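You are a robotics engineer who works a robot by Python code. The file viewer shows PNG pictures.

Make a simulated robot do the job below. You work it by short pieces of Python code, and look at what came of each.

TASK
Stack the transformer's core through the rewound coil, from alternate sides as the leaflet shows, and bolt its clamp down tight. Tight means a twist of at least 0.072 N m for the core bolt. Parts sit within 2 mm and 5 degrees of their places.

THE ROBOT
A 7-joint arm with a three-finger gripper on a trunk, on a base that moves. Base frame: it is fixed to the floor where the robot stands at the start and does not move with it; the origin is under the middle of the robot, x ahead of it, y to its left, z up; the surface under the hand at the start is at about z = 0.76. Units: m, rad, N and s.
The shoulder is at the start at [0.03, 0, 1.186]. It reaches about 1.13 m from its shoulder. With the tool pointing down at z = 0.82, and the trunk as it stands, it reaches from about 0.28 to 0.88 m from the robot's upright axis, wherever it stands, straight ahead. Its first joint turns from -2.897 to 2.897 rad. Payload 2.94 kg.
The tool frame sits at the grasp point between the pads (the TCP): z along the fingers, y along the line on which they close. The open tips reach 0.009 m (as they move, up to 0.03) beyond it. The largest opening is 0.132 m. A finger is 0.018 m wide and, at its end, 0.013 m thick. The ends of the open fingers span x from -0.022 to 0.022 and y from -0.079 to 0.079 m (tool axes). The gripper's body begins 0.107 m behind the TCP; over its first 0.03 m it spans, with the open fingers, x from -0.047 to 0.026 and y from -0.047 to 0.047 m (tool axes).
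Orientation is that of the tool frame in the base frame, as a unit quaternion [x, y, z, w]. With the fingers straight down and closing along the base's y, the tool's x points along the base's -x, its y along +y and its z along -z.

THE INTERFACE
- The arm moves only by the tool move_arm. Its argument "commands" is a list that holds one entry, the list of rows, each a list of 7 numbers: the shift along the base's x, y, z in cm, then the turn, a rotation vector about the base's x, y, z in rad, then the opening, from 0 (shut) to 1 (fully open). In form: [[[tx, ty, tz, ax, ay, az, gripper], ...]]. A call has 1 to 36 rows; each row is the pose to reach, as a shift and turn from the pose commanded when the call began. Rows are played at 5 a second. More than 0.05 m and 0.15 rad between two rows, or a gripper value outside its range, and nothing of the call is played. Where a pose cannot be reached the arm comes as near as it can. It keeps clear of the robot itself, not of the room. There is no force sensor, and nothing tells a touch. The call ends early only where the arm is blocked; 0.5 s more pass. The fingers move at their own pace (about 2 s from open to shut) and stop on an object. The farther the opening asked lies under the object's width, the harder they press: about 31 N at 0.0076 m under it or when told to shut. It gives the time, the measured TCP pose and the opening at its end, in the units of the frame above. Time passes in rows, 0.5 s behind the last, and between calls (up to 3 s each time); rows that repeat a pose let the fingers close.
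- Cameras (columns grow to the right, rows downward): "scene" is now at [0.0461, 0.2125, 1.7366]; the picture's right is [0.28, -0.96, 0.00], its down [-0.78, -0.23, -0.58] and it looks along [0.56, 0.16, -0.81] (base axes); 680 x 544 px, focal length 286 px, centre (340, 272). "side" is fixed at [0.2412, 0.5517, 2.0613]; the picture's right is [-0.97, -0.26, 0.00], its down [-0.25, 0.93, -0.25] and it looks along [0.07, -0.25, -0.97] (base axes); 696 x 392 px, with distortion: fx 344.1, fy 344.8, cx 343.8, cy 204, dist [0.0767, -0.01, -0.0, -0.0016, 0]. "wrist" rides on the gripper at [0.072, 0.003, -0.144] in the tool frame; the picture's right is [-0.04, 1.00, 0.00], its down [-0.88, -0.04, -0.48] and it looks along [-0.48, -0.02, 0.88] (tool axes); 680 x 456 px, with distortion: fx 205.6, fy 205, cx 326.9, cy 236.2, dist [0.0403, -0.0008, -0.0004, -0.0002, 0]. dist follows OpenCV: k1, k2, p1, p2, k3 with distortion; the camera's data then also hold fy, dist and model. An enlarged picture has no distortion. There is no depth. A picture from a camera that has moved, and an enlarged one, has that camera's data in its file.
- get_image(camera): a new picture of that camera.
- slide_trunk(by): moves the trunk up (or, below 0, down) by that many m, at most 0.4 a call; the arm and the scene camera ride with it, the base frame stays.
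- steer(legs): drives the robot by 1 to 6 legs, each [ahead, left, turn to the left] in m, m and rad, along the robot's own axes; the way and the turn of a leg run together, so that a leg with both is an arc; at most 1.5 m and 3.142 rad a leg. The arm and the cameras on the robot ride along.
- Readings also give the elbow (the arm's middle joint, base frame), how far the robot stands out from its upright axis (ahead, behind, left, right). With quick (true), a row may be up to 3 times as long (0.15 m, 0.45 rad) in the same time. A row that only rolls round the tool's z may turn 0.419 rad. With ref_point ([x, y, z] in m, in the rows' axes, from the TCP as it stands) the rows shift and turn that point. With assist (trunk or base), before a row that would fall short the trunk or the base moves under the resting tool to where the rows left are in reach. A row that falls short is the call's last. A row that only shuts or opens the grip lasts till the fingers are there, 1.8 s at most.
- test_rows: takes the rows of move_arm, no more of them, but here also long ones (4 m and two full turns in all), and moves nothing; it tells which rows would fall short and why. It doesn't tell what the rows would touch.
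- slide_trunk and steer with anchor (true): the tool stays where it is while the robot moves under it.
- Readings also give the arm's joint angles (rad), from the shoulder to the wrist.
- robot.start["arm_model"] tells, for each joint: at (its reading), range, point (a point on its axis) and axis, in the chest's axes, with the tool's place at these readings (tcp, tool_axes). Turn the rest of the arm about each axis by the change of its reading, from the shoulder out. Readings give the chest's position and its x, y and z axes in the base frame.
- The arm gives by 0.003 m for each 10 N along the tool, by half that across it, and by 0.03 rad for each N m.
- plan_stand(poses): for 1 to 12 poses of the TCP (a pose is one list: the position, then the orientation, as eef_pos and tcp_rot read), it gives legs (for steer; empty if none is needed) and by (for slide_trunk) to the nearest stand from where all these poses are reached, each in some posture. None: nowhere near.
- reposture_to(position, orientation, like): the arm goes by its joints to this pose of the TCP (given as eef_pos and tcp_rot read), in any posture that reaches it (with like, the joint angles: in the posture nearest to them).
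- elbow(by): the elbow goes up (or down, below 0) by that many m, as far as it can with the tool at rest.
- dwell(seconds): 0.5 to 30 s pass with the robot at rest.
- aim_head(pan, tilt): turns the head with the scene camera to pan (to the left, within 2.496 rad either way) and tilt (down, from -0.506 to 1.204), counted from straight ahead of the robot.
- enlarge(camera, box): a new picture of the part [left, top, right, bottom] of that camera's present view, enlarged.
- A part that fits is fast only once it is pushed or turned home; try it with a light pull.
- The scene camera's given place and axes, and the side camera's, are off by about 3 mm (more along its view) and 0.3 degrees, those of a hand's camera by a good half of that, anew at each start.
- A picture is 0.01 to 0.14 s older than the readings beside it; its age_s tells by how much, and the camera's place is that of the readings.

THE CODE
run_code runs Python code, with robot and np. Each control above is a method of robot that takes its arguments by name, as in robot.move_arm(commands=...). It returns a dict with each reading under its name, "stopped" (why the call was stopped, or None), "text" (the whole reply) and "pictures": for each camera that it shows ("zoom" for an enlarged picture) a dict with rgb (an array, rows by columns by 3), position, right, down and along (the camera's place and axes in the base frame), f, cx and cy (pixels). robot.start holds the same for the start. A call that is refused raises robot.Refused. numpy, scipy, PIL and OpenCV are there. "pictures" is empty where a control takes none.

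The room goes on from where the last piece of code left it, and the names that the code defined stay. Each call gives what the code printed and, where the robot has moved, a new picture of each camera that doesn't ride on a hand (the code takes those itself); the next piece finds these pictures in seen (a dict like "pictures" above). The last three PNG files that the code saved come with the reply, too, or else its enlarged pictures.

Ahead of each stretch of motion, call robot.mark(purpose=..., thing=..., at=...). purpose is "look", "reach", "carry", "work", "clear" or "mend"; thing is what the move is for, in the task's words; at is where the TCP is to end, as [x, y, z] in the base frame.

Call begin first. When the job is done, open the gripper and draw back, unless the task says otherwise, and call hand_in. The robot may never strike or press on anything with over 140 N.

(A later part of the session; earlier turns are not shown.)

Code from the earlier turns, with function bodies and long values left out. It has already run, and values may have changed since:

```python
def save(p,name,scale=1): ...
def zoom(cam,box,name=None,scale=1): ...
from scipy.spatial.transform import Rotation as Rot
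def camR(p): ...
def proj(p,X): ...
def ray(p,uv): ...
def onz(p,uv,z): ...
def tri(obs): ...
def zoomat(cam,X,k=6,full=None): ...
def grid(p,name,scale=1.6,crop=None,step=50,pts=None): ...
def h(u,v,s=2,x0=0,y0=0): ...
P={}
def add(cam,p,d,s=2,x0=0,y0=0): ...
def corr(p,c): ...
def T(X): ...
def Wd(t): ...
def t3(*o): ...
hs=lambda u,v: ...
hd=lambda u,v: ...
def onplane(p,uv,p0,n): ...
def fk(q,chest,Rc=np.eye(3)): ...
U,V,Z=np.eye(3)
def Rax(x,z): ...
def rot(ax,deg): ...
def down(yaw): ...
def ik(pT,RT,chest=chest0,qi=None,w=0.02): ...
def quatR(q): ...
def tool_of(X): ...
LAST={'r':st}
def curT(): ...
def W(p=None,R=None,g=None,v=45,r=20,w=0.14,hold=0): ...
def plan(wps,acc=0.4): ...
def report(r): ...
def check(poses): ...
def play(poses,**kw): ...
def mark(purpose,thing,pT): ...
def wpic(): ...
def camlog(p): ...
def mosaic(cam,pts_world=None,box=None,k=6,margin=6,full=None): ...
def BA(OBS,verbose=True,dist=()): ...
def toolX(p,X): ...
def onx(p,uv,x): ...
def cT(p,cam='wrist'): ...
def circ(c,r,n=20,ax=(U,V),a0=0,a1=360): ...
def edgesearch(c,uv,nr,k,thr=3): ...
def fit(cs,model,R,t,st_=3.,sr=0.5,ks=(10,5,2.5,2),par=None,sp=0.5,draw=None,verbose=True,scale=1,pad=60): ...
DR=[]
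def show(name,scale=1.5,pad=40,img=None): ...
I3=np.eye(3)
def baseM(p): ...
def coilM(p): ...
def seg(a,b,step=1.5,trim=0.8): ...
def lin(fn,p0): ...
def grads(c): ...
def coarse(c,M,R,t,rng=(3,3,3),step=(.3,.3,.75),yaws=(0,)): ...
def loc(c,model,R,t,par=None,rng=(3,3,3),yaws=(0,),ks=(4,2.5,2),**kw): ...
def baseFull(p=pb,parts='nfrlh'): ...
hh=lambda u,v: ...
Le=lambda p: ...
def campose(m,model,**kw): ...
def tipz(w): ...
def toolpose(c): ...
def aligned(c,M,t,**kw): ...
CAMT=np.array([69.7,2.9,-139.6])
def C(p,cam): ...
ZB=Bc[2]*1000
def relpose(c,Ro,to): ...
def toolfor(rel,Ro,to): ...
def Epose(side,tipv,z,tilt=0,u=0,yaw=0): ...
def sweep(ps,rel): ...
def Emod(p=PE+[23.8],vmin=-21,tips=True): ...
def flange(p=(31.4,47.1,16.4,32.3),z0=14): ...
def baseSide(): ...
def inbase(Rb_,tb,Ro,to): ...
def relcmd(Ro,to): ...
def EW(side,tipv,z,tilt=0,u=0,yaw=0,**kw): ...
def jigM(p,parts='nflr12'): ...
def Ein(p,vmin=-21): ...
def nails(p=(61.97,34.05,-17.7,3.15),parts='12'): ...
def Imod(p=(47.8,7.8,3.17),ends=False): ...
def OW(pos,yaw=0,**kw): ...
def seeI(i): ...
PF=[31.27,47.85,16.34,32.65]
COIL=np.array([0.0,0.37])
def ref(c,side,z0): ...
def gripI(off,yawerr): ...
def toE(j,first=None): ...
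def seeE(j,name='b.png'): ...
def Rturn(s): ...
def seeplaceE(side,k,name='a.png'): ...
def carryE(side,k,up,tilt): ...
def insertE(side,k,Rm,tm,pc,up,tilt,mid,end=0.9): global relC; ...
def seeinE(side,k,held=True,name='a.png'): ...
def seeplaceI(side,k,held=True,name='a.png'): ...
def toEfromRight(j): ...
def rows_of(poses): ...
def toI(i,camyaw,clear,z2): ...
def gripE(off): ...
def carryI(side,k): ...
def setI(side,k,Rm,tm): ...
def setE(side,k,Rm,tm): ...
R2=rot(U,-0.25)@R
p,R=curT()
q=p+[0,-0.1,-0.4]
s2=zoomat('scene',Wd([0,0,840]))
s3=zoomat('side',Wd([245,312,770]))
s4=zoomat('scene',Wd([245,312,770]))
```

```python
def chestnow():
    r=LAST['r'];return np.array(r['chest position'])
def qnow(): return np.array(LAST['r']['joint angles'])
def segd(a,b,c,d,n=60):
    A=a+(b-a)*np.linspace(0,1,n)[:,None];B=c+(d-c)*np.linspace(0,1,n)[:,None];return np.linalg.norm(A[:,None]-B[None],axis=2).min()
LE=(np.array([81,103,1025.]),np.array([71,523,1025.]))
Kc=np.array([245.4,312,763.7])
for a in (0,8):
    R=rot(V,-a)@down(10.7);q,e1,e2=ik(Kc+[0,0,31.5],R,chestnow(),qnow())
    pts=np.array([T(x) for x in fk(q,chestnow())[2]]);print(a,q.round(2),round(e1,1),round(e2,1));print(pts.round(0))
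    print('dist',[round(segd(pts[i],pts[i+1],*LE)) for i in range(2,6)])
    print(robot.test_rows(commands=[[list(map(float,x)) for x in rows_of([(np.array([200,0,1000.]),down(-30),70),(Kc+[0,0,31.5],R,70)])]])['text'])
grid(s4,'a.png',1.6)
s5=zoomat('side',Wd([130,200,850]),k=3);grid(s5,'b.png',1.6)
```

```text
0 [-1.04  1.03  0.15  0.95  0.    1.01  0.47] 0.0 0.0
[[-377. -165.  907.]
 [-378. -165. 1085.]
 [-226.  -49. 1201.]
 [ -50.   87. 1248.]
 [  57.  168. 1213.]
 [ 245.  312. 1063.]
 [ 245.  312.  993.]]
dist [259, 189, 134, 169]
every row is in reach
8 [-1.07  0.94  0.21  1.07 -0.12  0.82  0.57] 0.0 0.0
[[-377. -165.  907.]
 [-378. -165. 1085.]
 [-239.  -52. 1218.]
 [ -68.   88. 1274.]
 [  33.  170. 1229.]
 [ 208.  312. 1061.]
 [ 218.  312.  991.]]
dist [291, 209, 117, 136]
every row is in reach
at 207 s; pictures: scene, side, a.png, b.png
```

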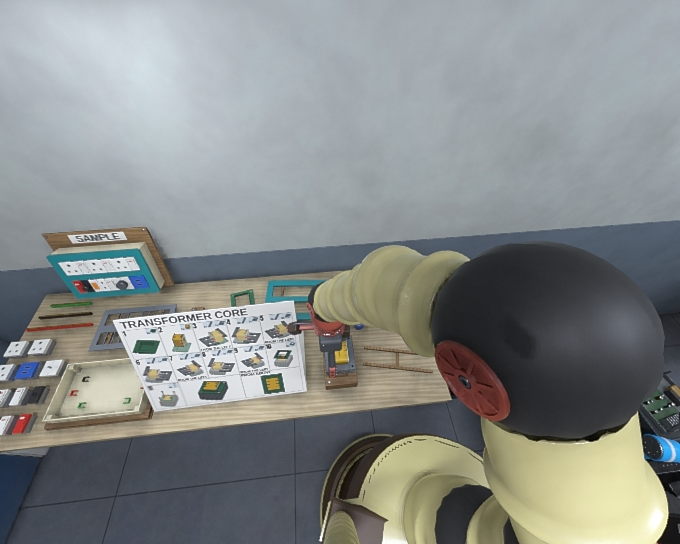

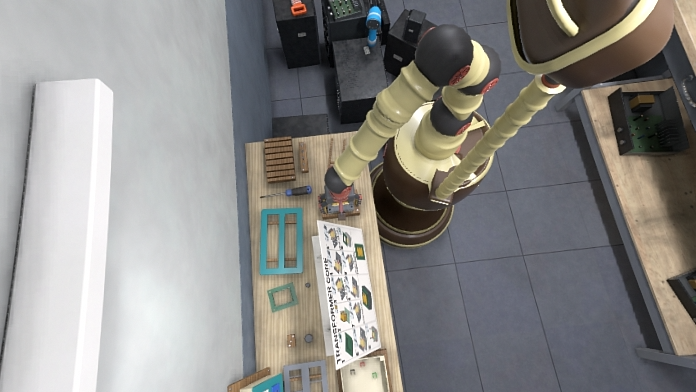

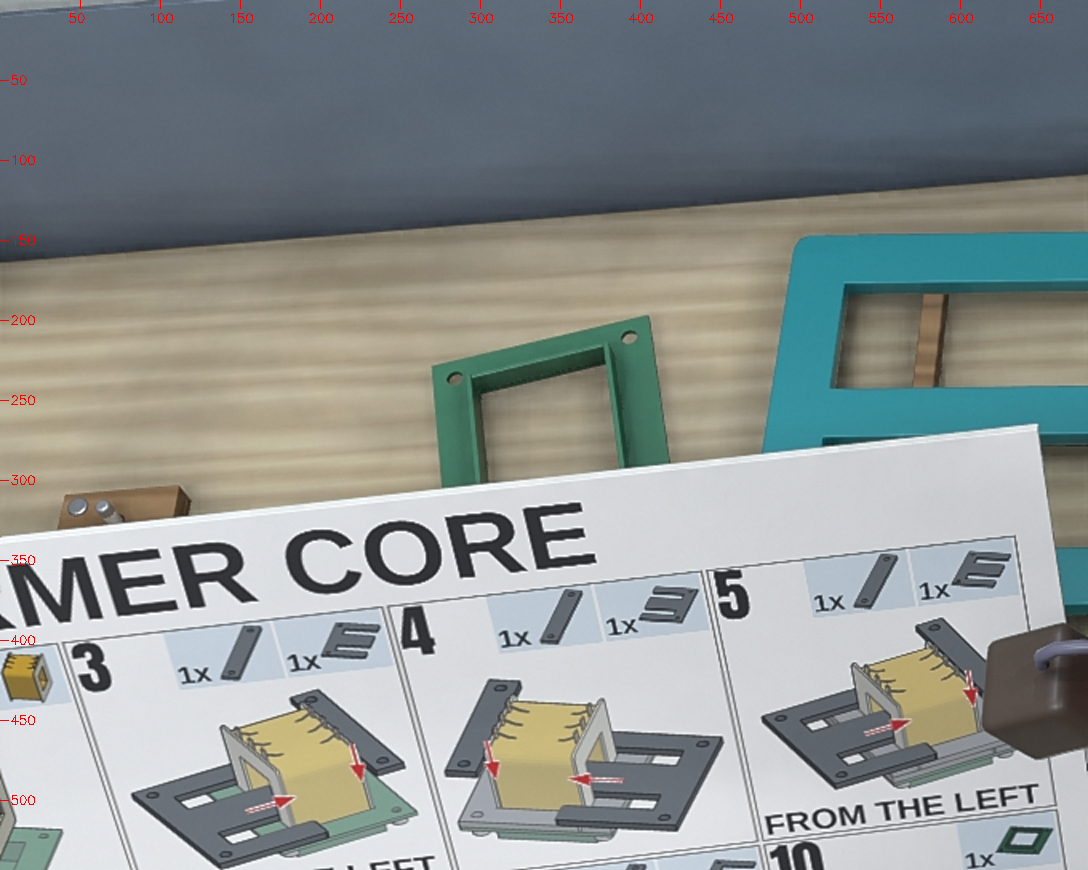

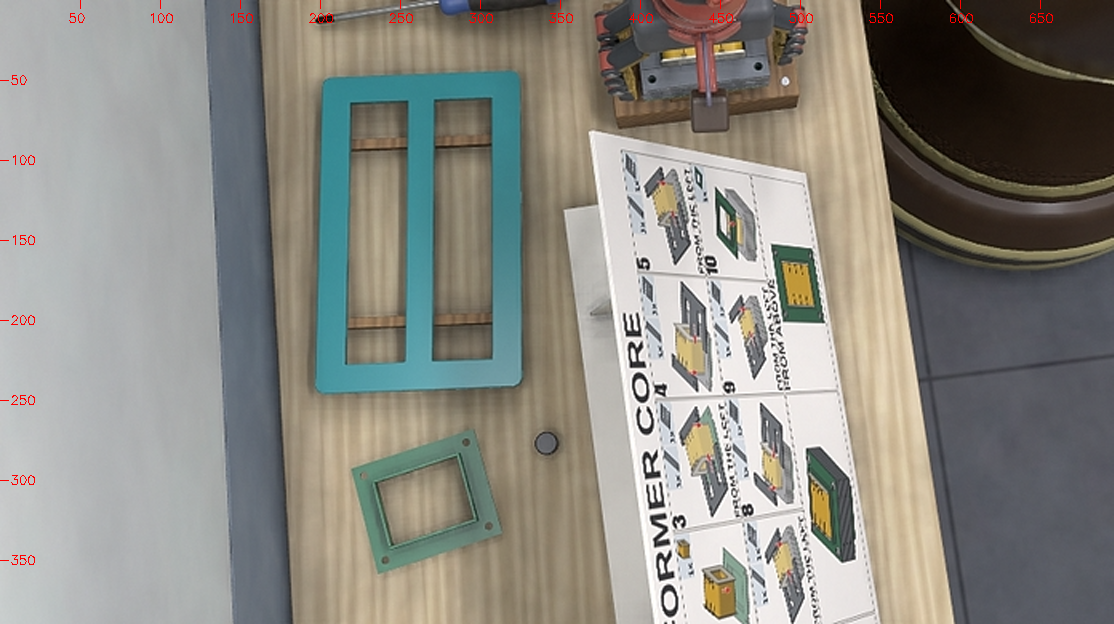

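```python
p,R=curT();RK=down(10.7);gK=Kc+[0,0,31.5]
mark('reach','clamp frame',gK)
ps=plan([W([p[0],p[1]-6,912],v=30,r=16),W([70,-10,925],down(-35),85,r=50),W([238,5,915],down(5),70,r=70),W([247,300,870],RK,r=35),W(gK+[0,0,19],v=25)])
t=check(ps)['text'];print(len(ps),t);assert t.startswith('every')
# clearance of camera and forearm to the leaflet's right edge and top edge
qi=qnow();worst=[1e9,1e9]
ER=(np.array([-70,101,765.]),LE[0])
for p_,R_,g_ in ps:
    qi,_,_=ik(p_,R_,chestnow(),qi);pts=np.array([T(x) for x in fk(qi,chestnow())[2]]);cam=p_+R_@CAMT
    worst[0]=min(worst[0],segd(cam,cam,*ER),segd(cam,cam,*LE));worst[1]=min(worst[1],*[segd(pts[i],pts[i+1],*LE) for i in range(3,6)],segd(p_-R_[:,2]*107,pts[6],*LE))
print(worst)
assert worst[0]>35 and worst[1]>85
play(ps)
mK=mosaic('wrist',box=[250,160,405,310]);grid(mK,'a.png',1.2)
```

```text
23 every row is in reach
[np.float64(65.54488425484776), np.float64(109.40508586485895)]
t=211.8 cmd [245.4 312.  814.2] err [0.5 1.1 0.7] rot [-0.01 -0.11 -0.3 ] w=69.5/70.0 q=[-1.04  0.94  0.22  0.95 -0.    1.02  0.48] stop=None
at 212 s; pictures: scene, side, a.png
```

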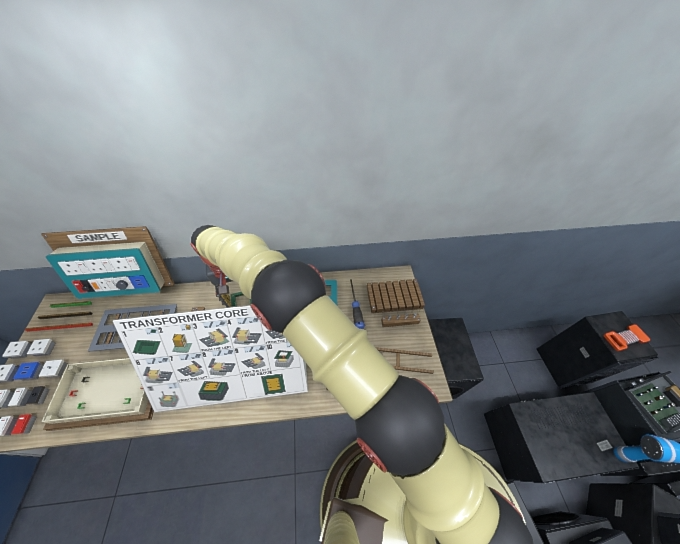

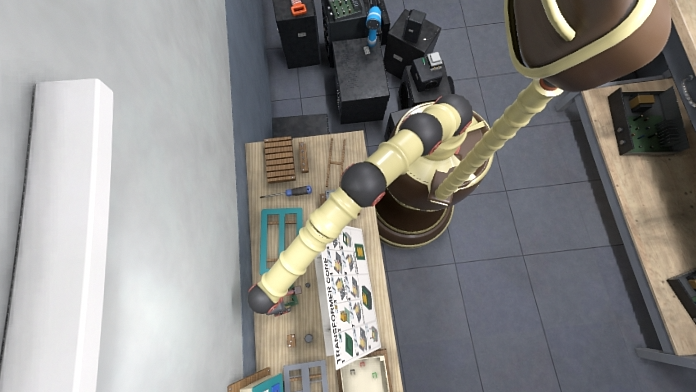

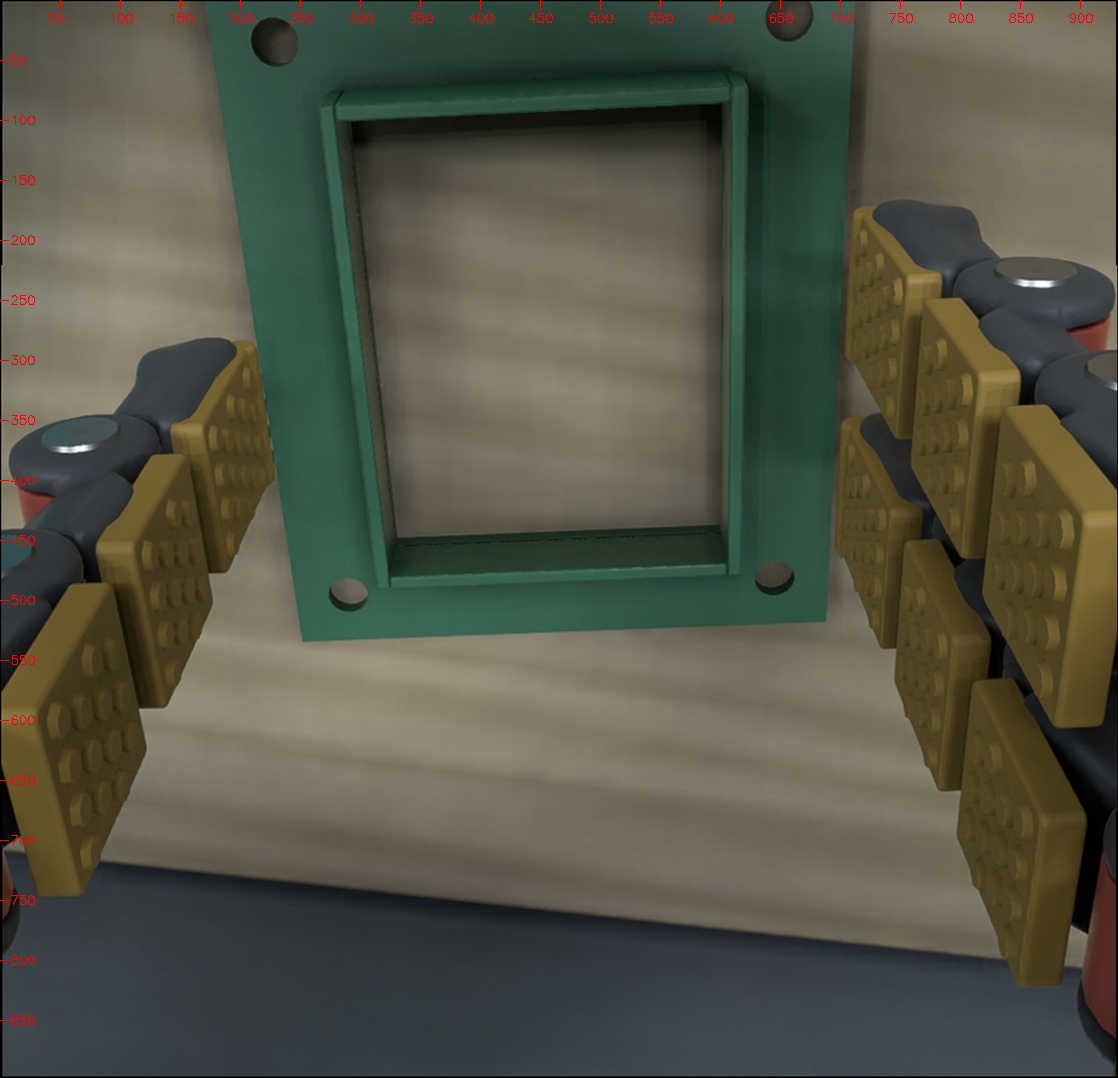

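```python
mK=mosaic('wrist',box=[265,140,390,260]);c=cT(mK);DR.clear()
def Kmod(p,plate=True):
    a,b,rh,ro_u,ro_v,ri_u,ri_v,hh=p;L=[]
    for g in(-1,1):
        L+=[seg((-a,g*b,0),(a,g*b,0)),seg((g*a,-b,0),(g*a,b,0))]
        L+=[circ((g*40,s*32,0),rh) for s in(-1,1)]
        L+=[seg((-ro_u,g*ro_v,hh),(ro_u,g*ro_v,hh),trim=3),seg((g*ro_u,-ro_v,hh),(g*ro_u,ro_v,hh),trim=3),seg((-ri_u,g*ri_v,hh),(ri_u,g*ri_v,hh),trim=3),seg((g*ri_u,-ri_v,hh),(g*ri_u,ri_v,hh),trim=3)]
    return np.vstack(L)
PK=[47.8,39.8,3.2,34,26,32,24,10]
for q_ in ((272,80),(620,61),(313,487),(615,477)): pass
Rk,tk,PK=loc(c,Kmod,rot(Z,10.7),Kc,par=PK,sp=1.0,sr=np.array([.1,.1,1]),ks=(8,5,3,2))
show('a.png',1.5);tp,tR=toolpose(c);print((tk-tp)@tR,Rot.from_matrix(Rk@down(0)@tR.T).as_rotvec(degrees=True))
```

```text
fit t [246.81 312.84 761.97] rot [ 0.09  0.1  10.79] par [47.99 40.02  2.94 33.76 25.93 31.95 24.29  9.29] inl 582/594 med 0.11
[-0.8489 -1.3783 52.9025] [0.1606 0.2354 0.2591]
at 212 s; pictures: a.png
```

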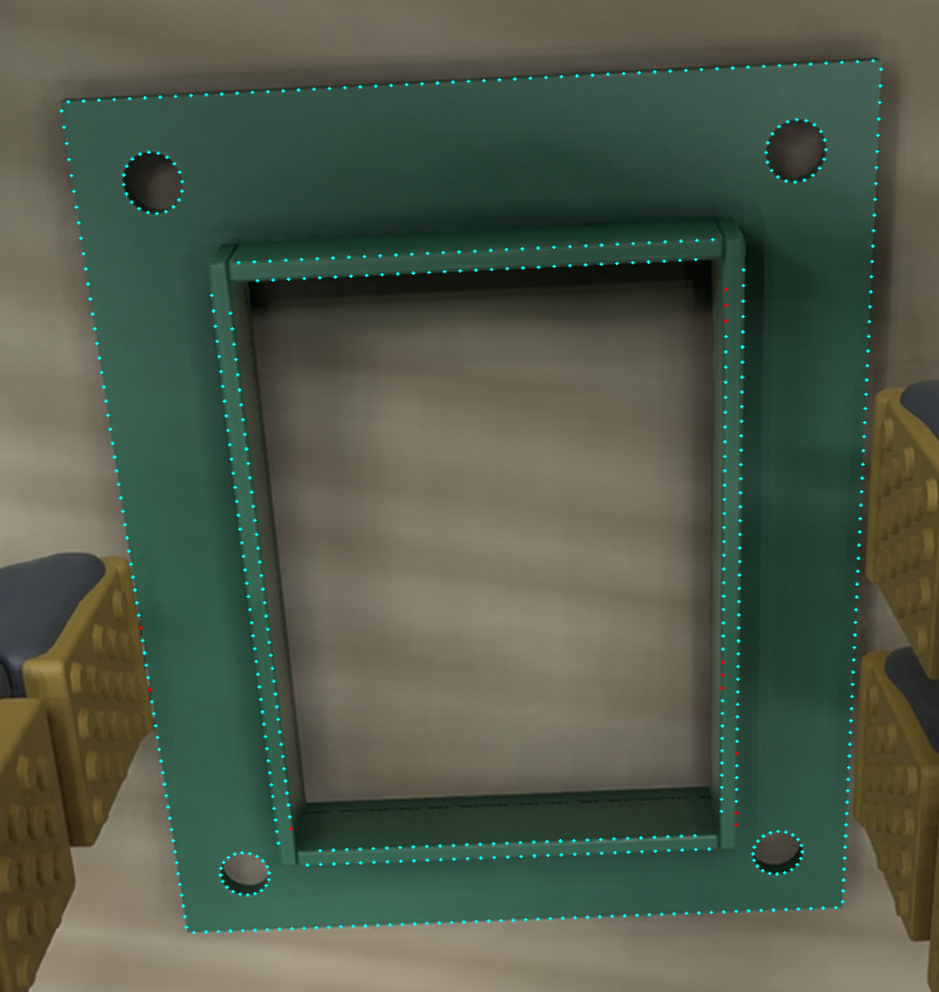

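```python
p,R=curT();o=(tk-tp)@tR;g=p+R@np.array([o[0],o[1]+0.5,o[2]-31.4]);R2=rot(Z,0.2)@R
play(plan([W(g,R2,60,v=12)])+[(g,R2,45)]);assert 0.049<LAST['r']['width']<0.054
hp=np.array([2.3,-0.3,907.5]);mark('carry','clamp frame',[2.3,-0.3,ZB+31.3+2+31.4-1.6])
ps=plan([W(g+[0,0,75],v=30,r=30),W([240,5,925],down(4),r=70),W([30,-2,936],down(0),r=30),W([hp[0],hp[1],926],r=12,v=25),W(hp,v=14)])
t=check(ps)['text'];assert t.startswith('every'),t
play(ps)
mK=mosaic('wrist',box=[255,130,400,280]);grid(mK,'a.png',1.2)
```

```text
t=214.0 cmd [246.4  311.29 792.7 ] err [-1.8  0.2  1.5] rot [-0.11  0.01  0.08] w=52.0/45.0 q=[-1.04  0.97  0.23  0.94 -0.    1.    0.47] stop=None
t=218.1 cmd [  2.3  -0.3 907.5] err [-1.8  1.8  2.3] rot [-0.2   0.16  0.14] w=52.0/45.0 q=[-0.81 -0.05  0.54  2.01 -0.    0.64  0.42] stop=None
at 218 s; pictures: scene, side, a.png
```

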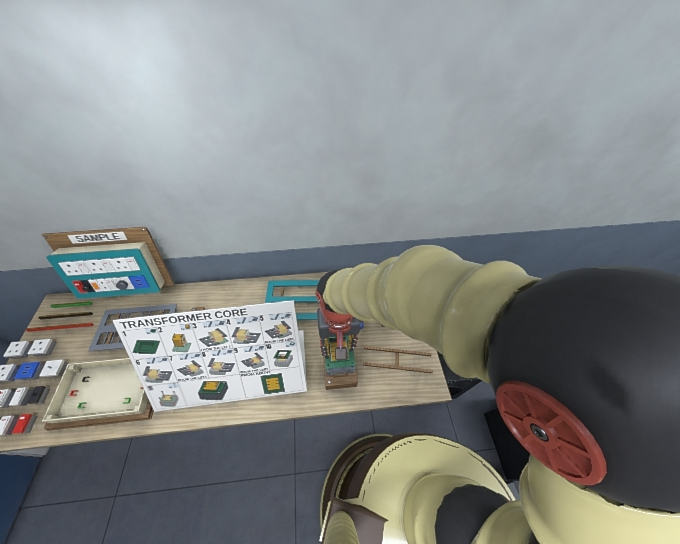

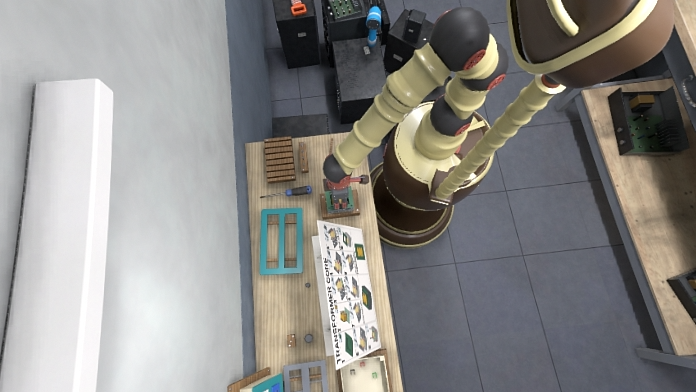

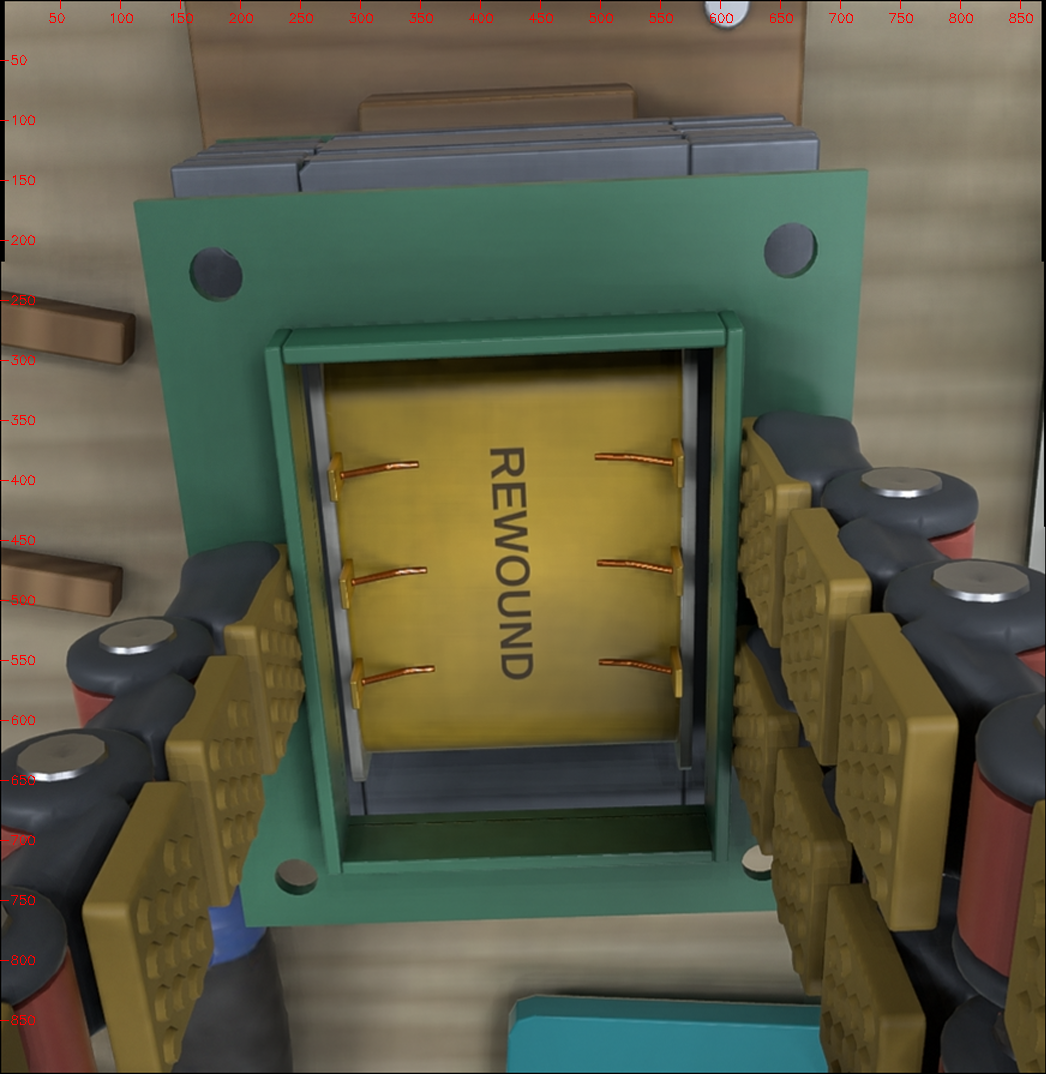

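```python
print(PF,COIL)
def Stk():
    L=[seg((-48.0,-39.9,31.2),(-48.0,39.8,31.2),1.0),seg((-48,39.8,31.2),(-44,39.8,31.2),.5,.4),seg((-48,-39.95,31.2),(-44,-39.95,31.2),.5,.4)]
    L+=[seg((-71.8,44,-19),(-71.8,-44,-19),3),nails()[nails()[:,0]<0]]
    return np.vstack(L)
def seeK(name='a.png',flg=True):
    m=mosaic('wrist',box=[255,112,400,270]);c=cT(m);DR.clear();tp,tR=toolpose(c)
    def M(p):
        L=[Stk(),seg((-70,p[2],-19),(-52,p[2],-19)),seg((-70,-p[2],-19),(-52,-p[2],-19))]
        if flg:
            for g in(-1,1): L+=[seg((-24,p[0]+g*23.5,47.85),(28,p[0]+g*23.5,47.85)),seg((-24,p[0]+g*p[1],47.85),(28,p[0]+g*p[1],47.85))]
        return np.vstack(L)
    Rb_,tb,pp=loc(c,M,I3,[-1,0,ZB],par=[0,21.5,46],sp=np.array([.3,.3,1]),sr=.12)
    Rk,tk,_=loc(c,Kmod(PK),tR@down(0).T,tp+tR@[0,-.5,31.4],sr=.4,rng=(2,2,2))
    print(' K in tool',(tk-tp)@tR)
    Rm,tm=inbase(Rb_,tb,Rk,tk);print('K vs stack',tm-[0,0,ZB],'rot',Rot.from_matrix(Rm).as_rotvec(degrees=True),'coil v',pp,'bias',Rb_.T@(tp-tb)+[0,0,ZB]-curT()[0]);show(name,1.2)
    return Rm,tm,pp
Rm,tm,pp=seeK()
```

```text
[31.27, 47.85, 16.34, 32.65] [0.   0.37]
 fit t [  0.32  -1.81 822.57] rot [0.01 0.34 0.11] par [ 0.01 21.82 45.78] inl 281/304 med 0.20
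 fit t [  1.25  -1.1  878.33] rot [-0.03  0.08  0.  ] par [] inl 450/594 med 0.20
 K in tool [ 0.137  -0.5096 31.4784]
K vs stack [ 0.5972  0.7206 55.767 ] rot [-0.0399 -0.2572 -0.1095] coil v [ 0.0107 21.8182 45.7836] bias [-1.7025  1.6929  3.0089]
at 218 s; pictures: a.png
```

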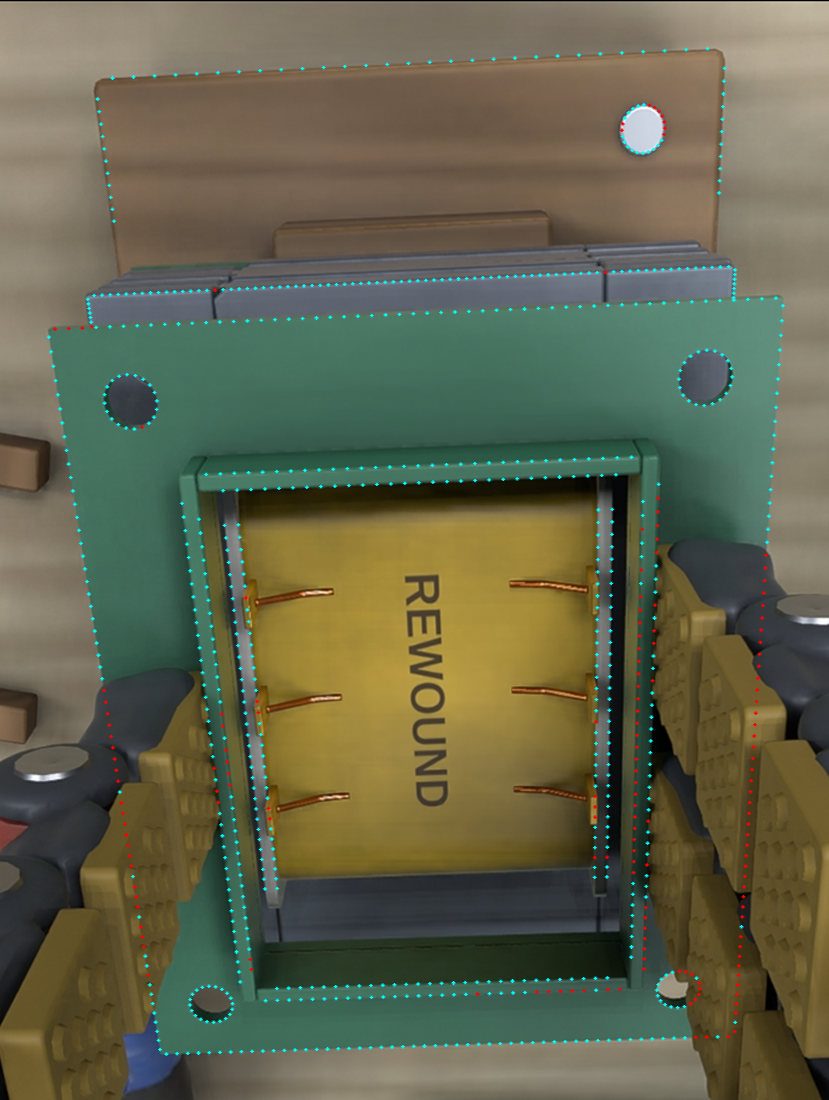

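```python
p,R=curT();q=p+[-0.4,-0.6,-5.0];R2=rot(Z,0.1)@R
play([((p+q)/2,R2,45),(q,R2,45)])
Rm,tm,pp=seeK()
```

```text
t=218.8 cmd [  1.9  -0.9 902.5] err [-0.9  2.8  1.2] rot [-0.2   0.16  0.04] w=52.0/45.0 q=[-0.8  -0.04  0.55  2.01 -0.    0.62  0.42] stop=None
 fit t [  0.98  -0.86 823.33] rot [-0.05  0.14  0.14] par [-0.   21.5  45.77] inl 259/304 med 0.19
 fit t [  1.25  -0.61 871.94] rot [-0.01  0.03  0.05] par [] inl 454/594 med 0.22
 K in tool [ 0.1417 -0.4816 31.4333]
K vs stack [ 0.1465  0.2113 48.6081] rot [ 0.0431 -0.1013 -0.0869] coil v [-0.0011 21.4984 45.7713] bias [-1.6635  1.7123  0.8049]
at 219 s; pictures: scene, side, a.png
```

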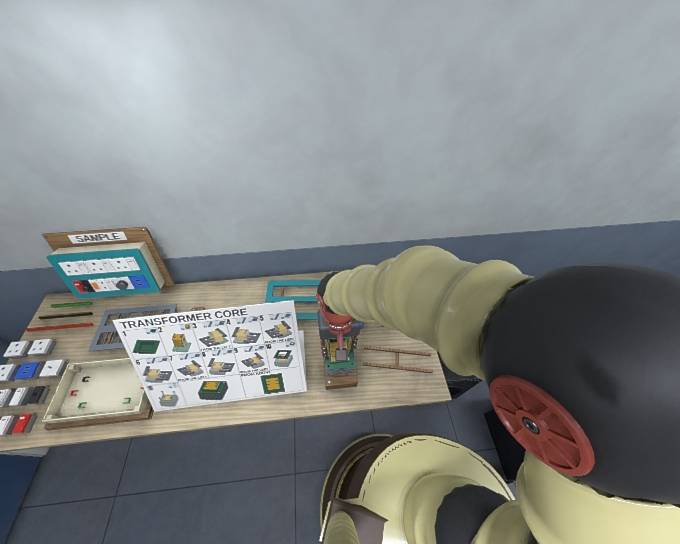

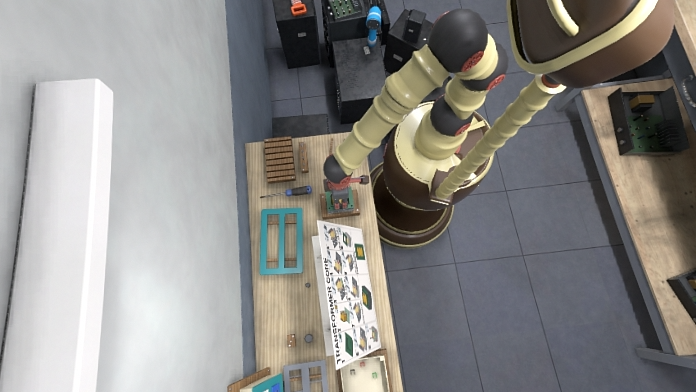

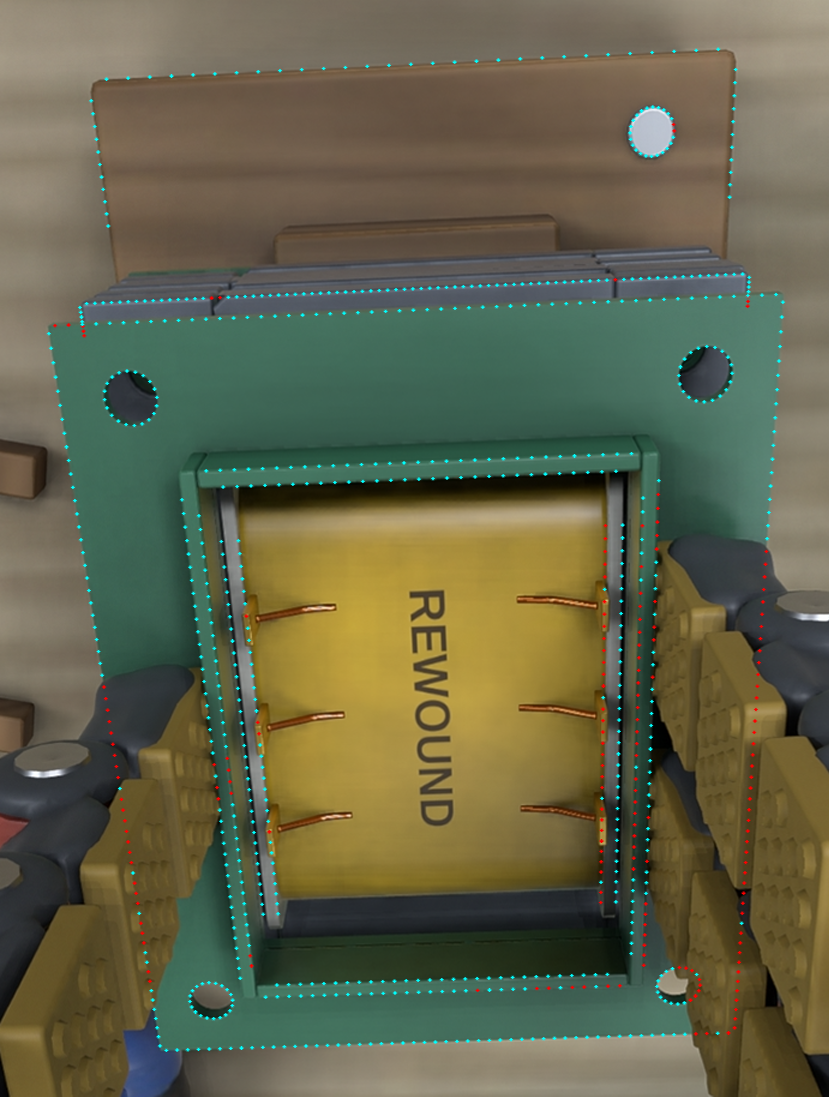

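```python
p,R=curT();q=p+[-0.1,-0.15,-14.3]
play(plan([W(q,v=5)]))
Rm,tm,pp=seeK()
```

```text
t=219.8 cmd [  1.8   -1.05 888.2 ] err [-1.   2.1  0.7] rot [-0.2   0.16  0.04] w=52.0/45.0 q=[-0.8  -0.03  0.56  2.01 -0.    0.59  0.42] stop=None
 fit t [ -0.64  -0.87 822.14] rot [-0.13  0.3   0.08] par [ 0.03 21.84 46.  ] inl 277/304 med 0.14
 fit t [ -0.09  -1.06 857.75] rot [ 0.04  0.08 -0.03] par [] inl 475/594 med 0.22
 K in tool [ 0.1328 -0.5173 31.4892]
K vs stack [ 0.3646 -0.2776 35.614 ] rot [ 0.1688 -0.2288 -0.1073] coil v [ 0.0279 21.8404 45.9977] bias [-1.4275  1.3627  2.171 ]
at 220 s; pictures: scene, side, a.png
```

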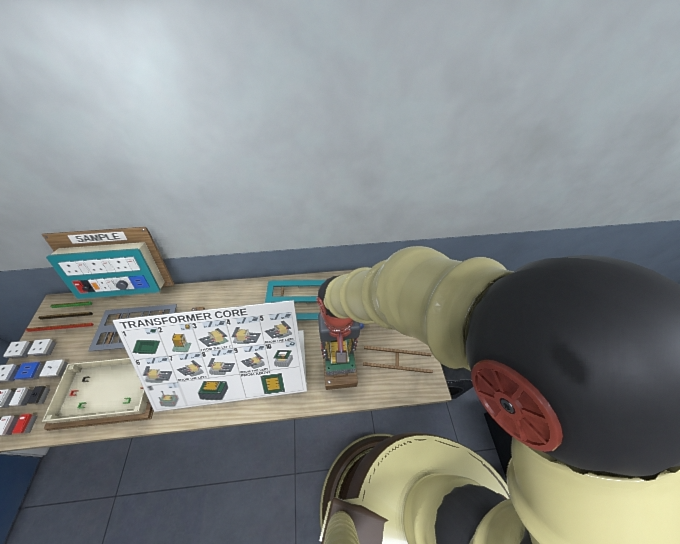

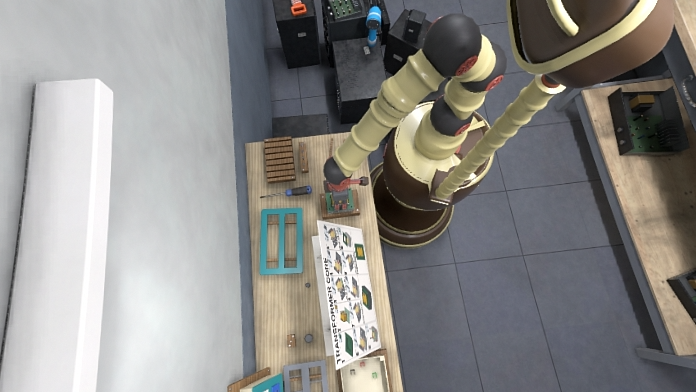

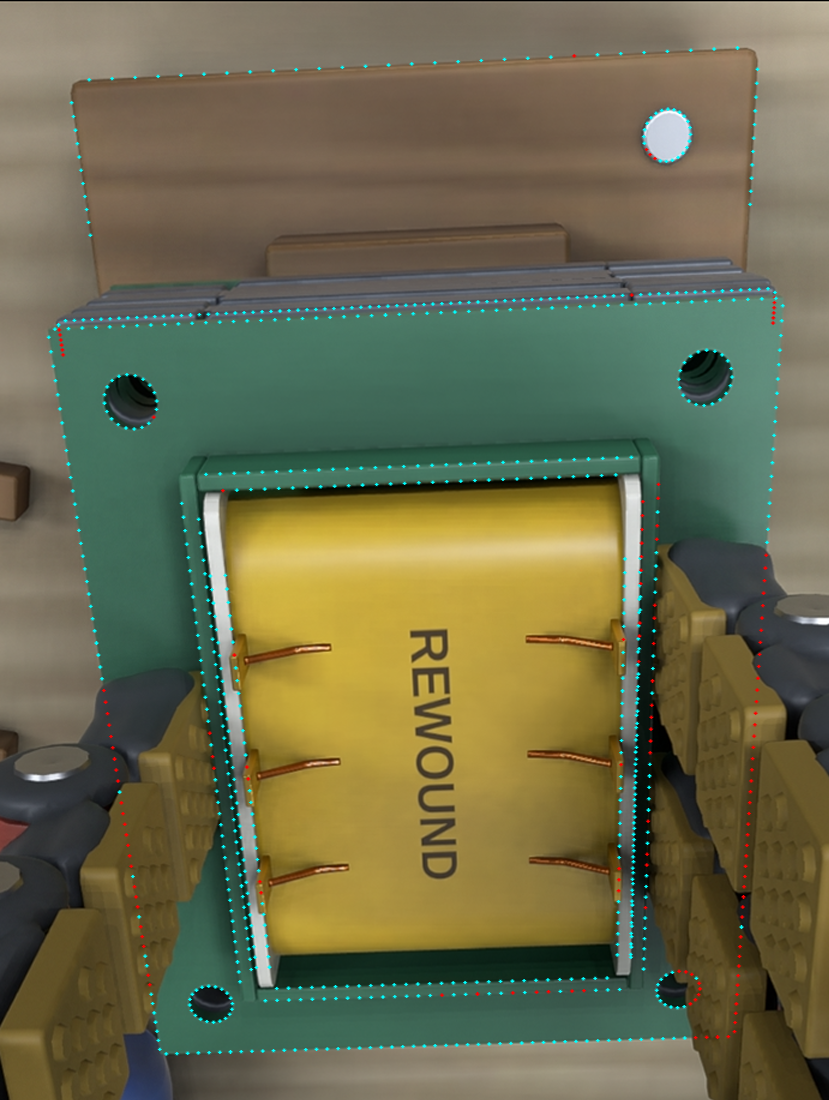

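```python
p,R=curT();q=p+[-0.15,0.25,-2.1];R2=rot(Z,0.08)@R
play([((p+q)/2,R2,45),(q,R2,45),(q,R2,60)])
Rm,tm,pp=seeK()
sB=zoomat('scene',Wd([120,-215,800]));sB2=zoomat('side',Wd([120,-215,800]));grid(sB,'b.png',2,crop=(180,170,520,400));grid(sB2,'c.png',2)
```

```text
t=220.9 cmd [  1.65  -0.8  886.1 ] err [0.6 1.4 2. ] rot [-0.2   0.16 -0.04] w=60.0/60.0 q=[-0.8  -0.02  0.57  2.01 -0.    0.59  0.42] stop=None
 fit t [ -0.12  -1.84 822.36] rot [-0.1   0.33  0.15] par [ 0.02 21.86 45.99] inl 272/304 med 0.10
 fit t [  0.53  -1.86 856.95] rot [0.12 0.06 0.12] par [] inl 427/594 med 0.27
 K in tool [ 0.4977 -0.8658 30.883 ]
K vs stack [ 0.4489 -0.075  34.6021] rot [ 0.216  -0.2662 -0.0328] coil v [ 0.0229 21.8606 45.9943] bias [-0.7981  1.6597  2.6517]
at 221 s; pictures: scene, side, a.png, b.png, c.png
```

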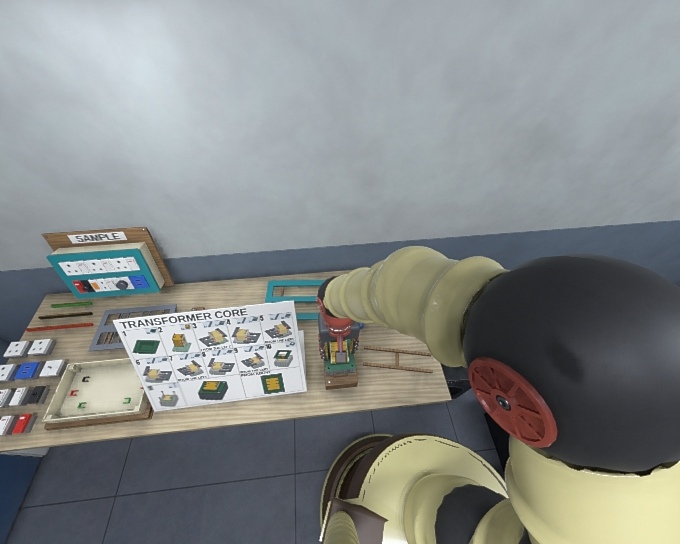

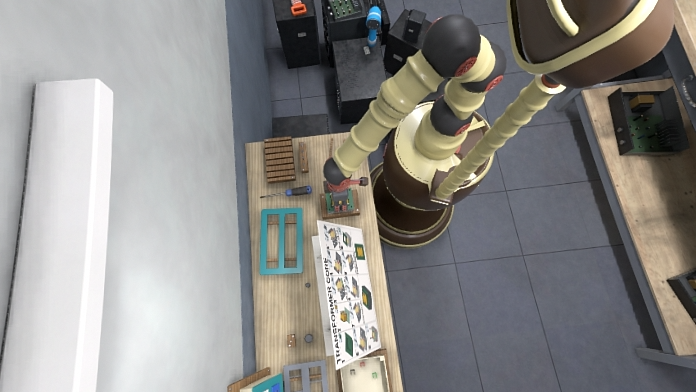

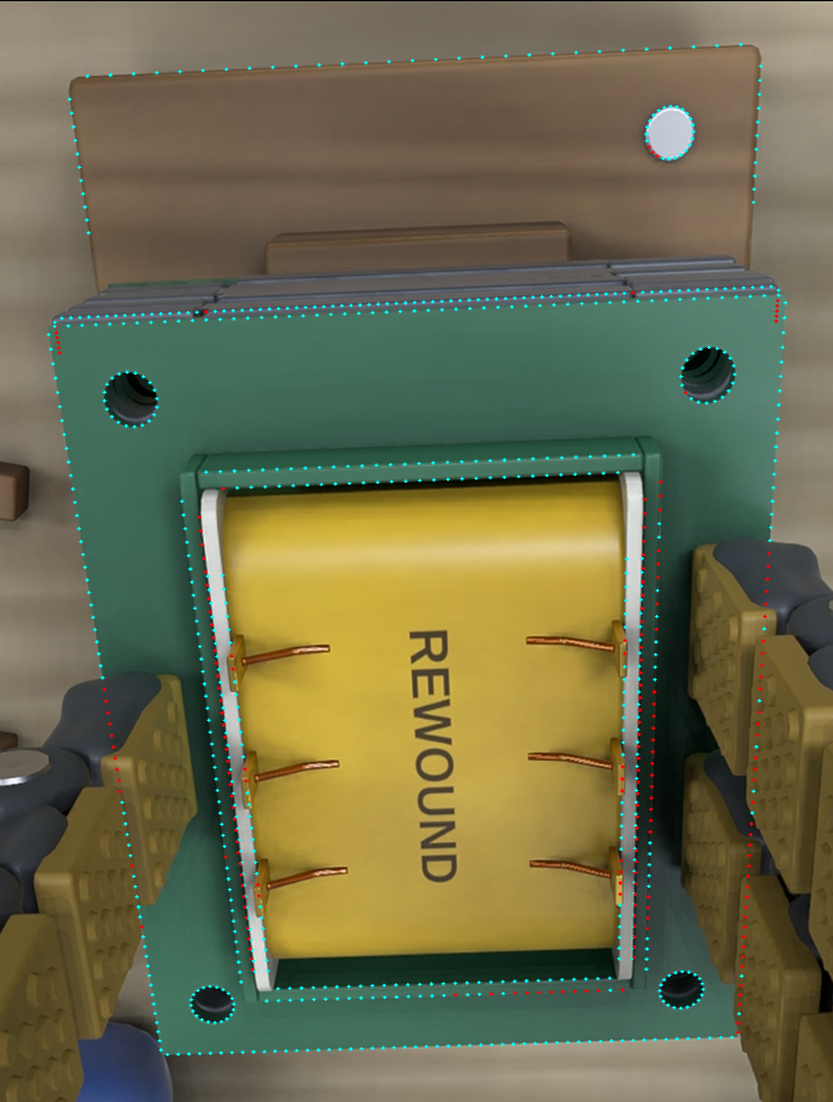

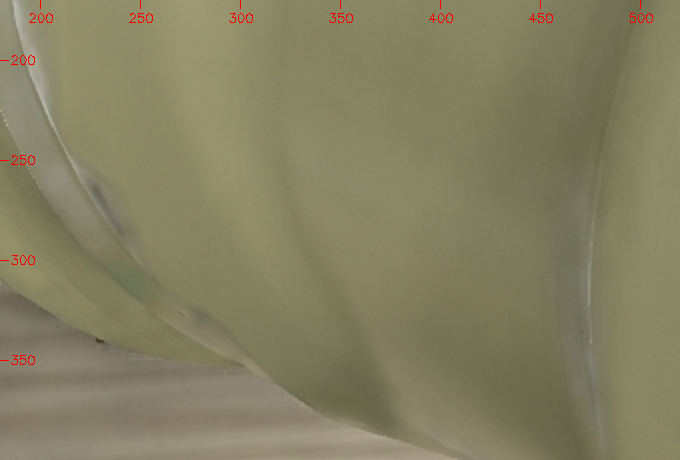

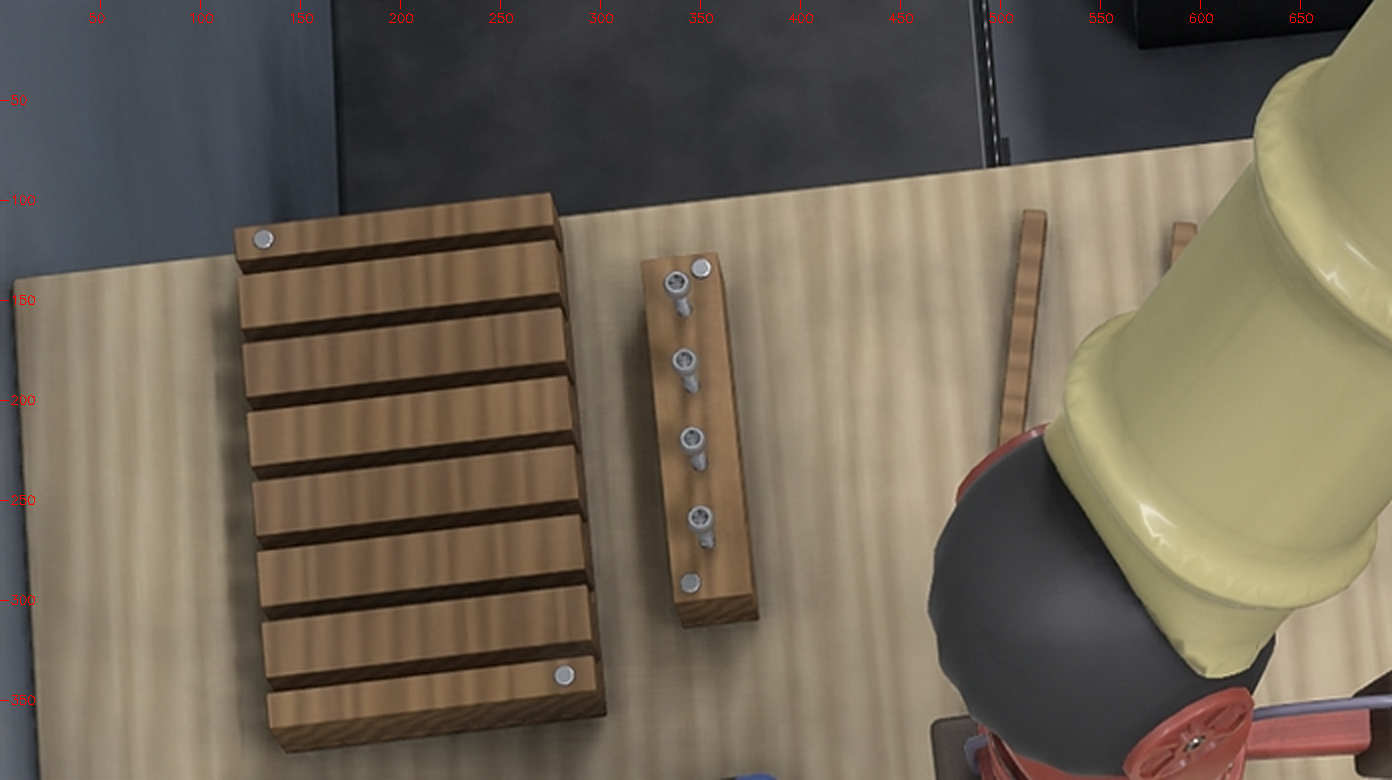

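```python
BT={k:T(P[k]) for k in('b1','b2','b3','b4')}
def boltpose(b,R,xb=6.5,zb=23.5,bias=np.array([-1.2,1.2,2.0])): return b-R@np.array([xb,-0.4,zb])-bias
p,R=curT();RB=down(-90);g=boltpose(BT['b4'],RB);mark('reach','core bolt',g)
ps=plan([W(p+[0,0,34],v=25,r=16),W([70,-130,912],down(-50),30,r=60),W(g+[0,0,36],RB,20,r=22),W(g+[0,0,11],v=18)])
t=check(ps)['text'];assert t.startswith('every'),t
play(ps)
mB=mosaic('wrist',box=[285,150,370,260]);grid(mB,'a.png',1.8)
sB=zoomat('scene',Wd([120,-235,800]));grid(sB,'b.png',3,crop=(200,150,480,380))
```

```text
t=224.5 cmd [ 121.76 -264.44  839.99] err [0.6 0.9 1.9] rot [0.06 0.32 0.05] w=20.7/20.0 q=[-0.19  0.22  0.56  1.76  0.    0.6   1.38] stop=None
at 224 s; pictures: scene, side, a.png, b.png
```

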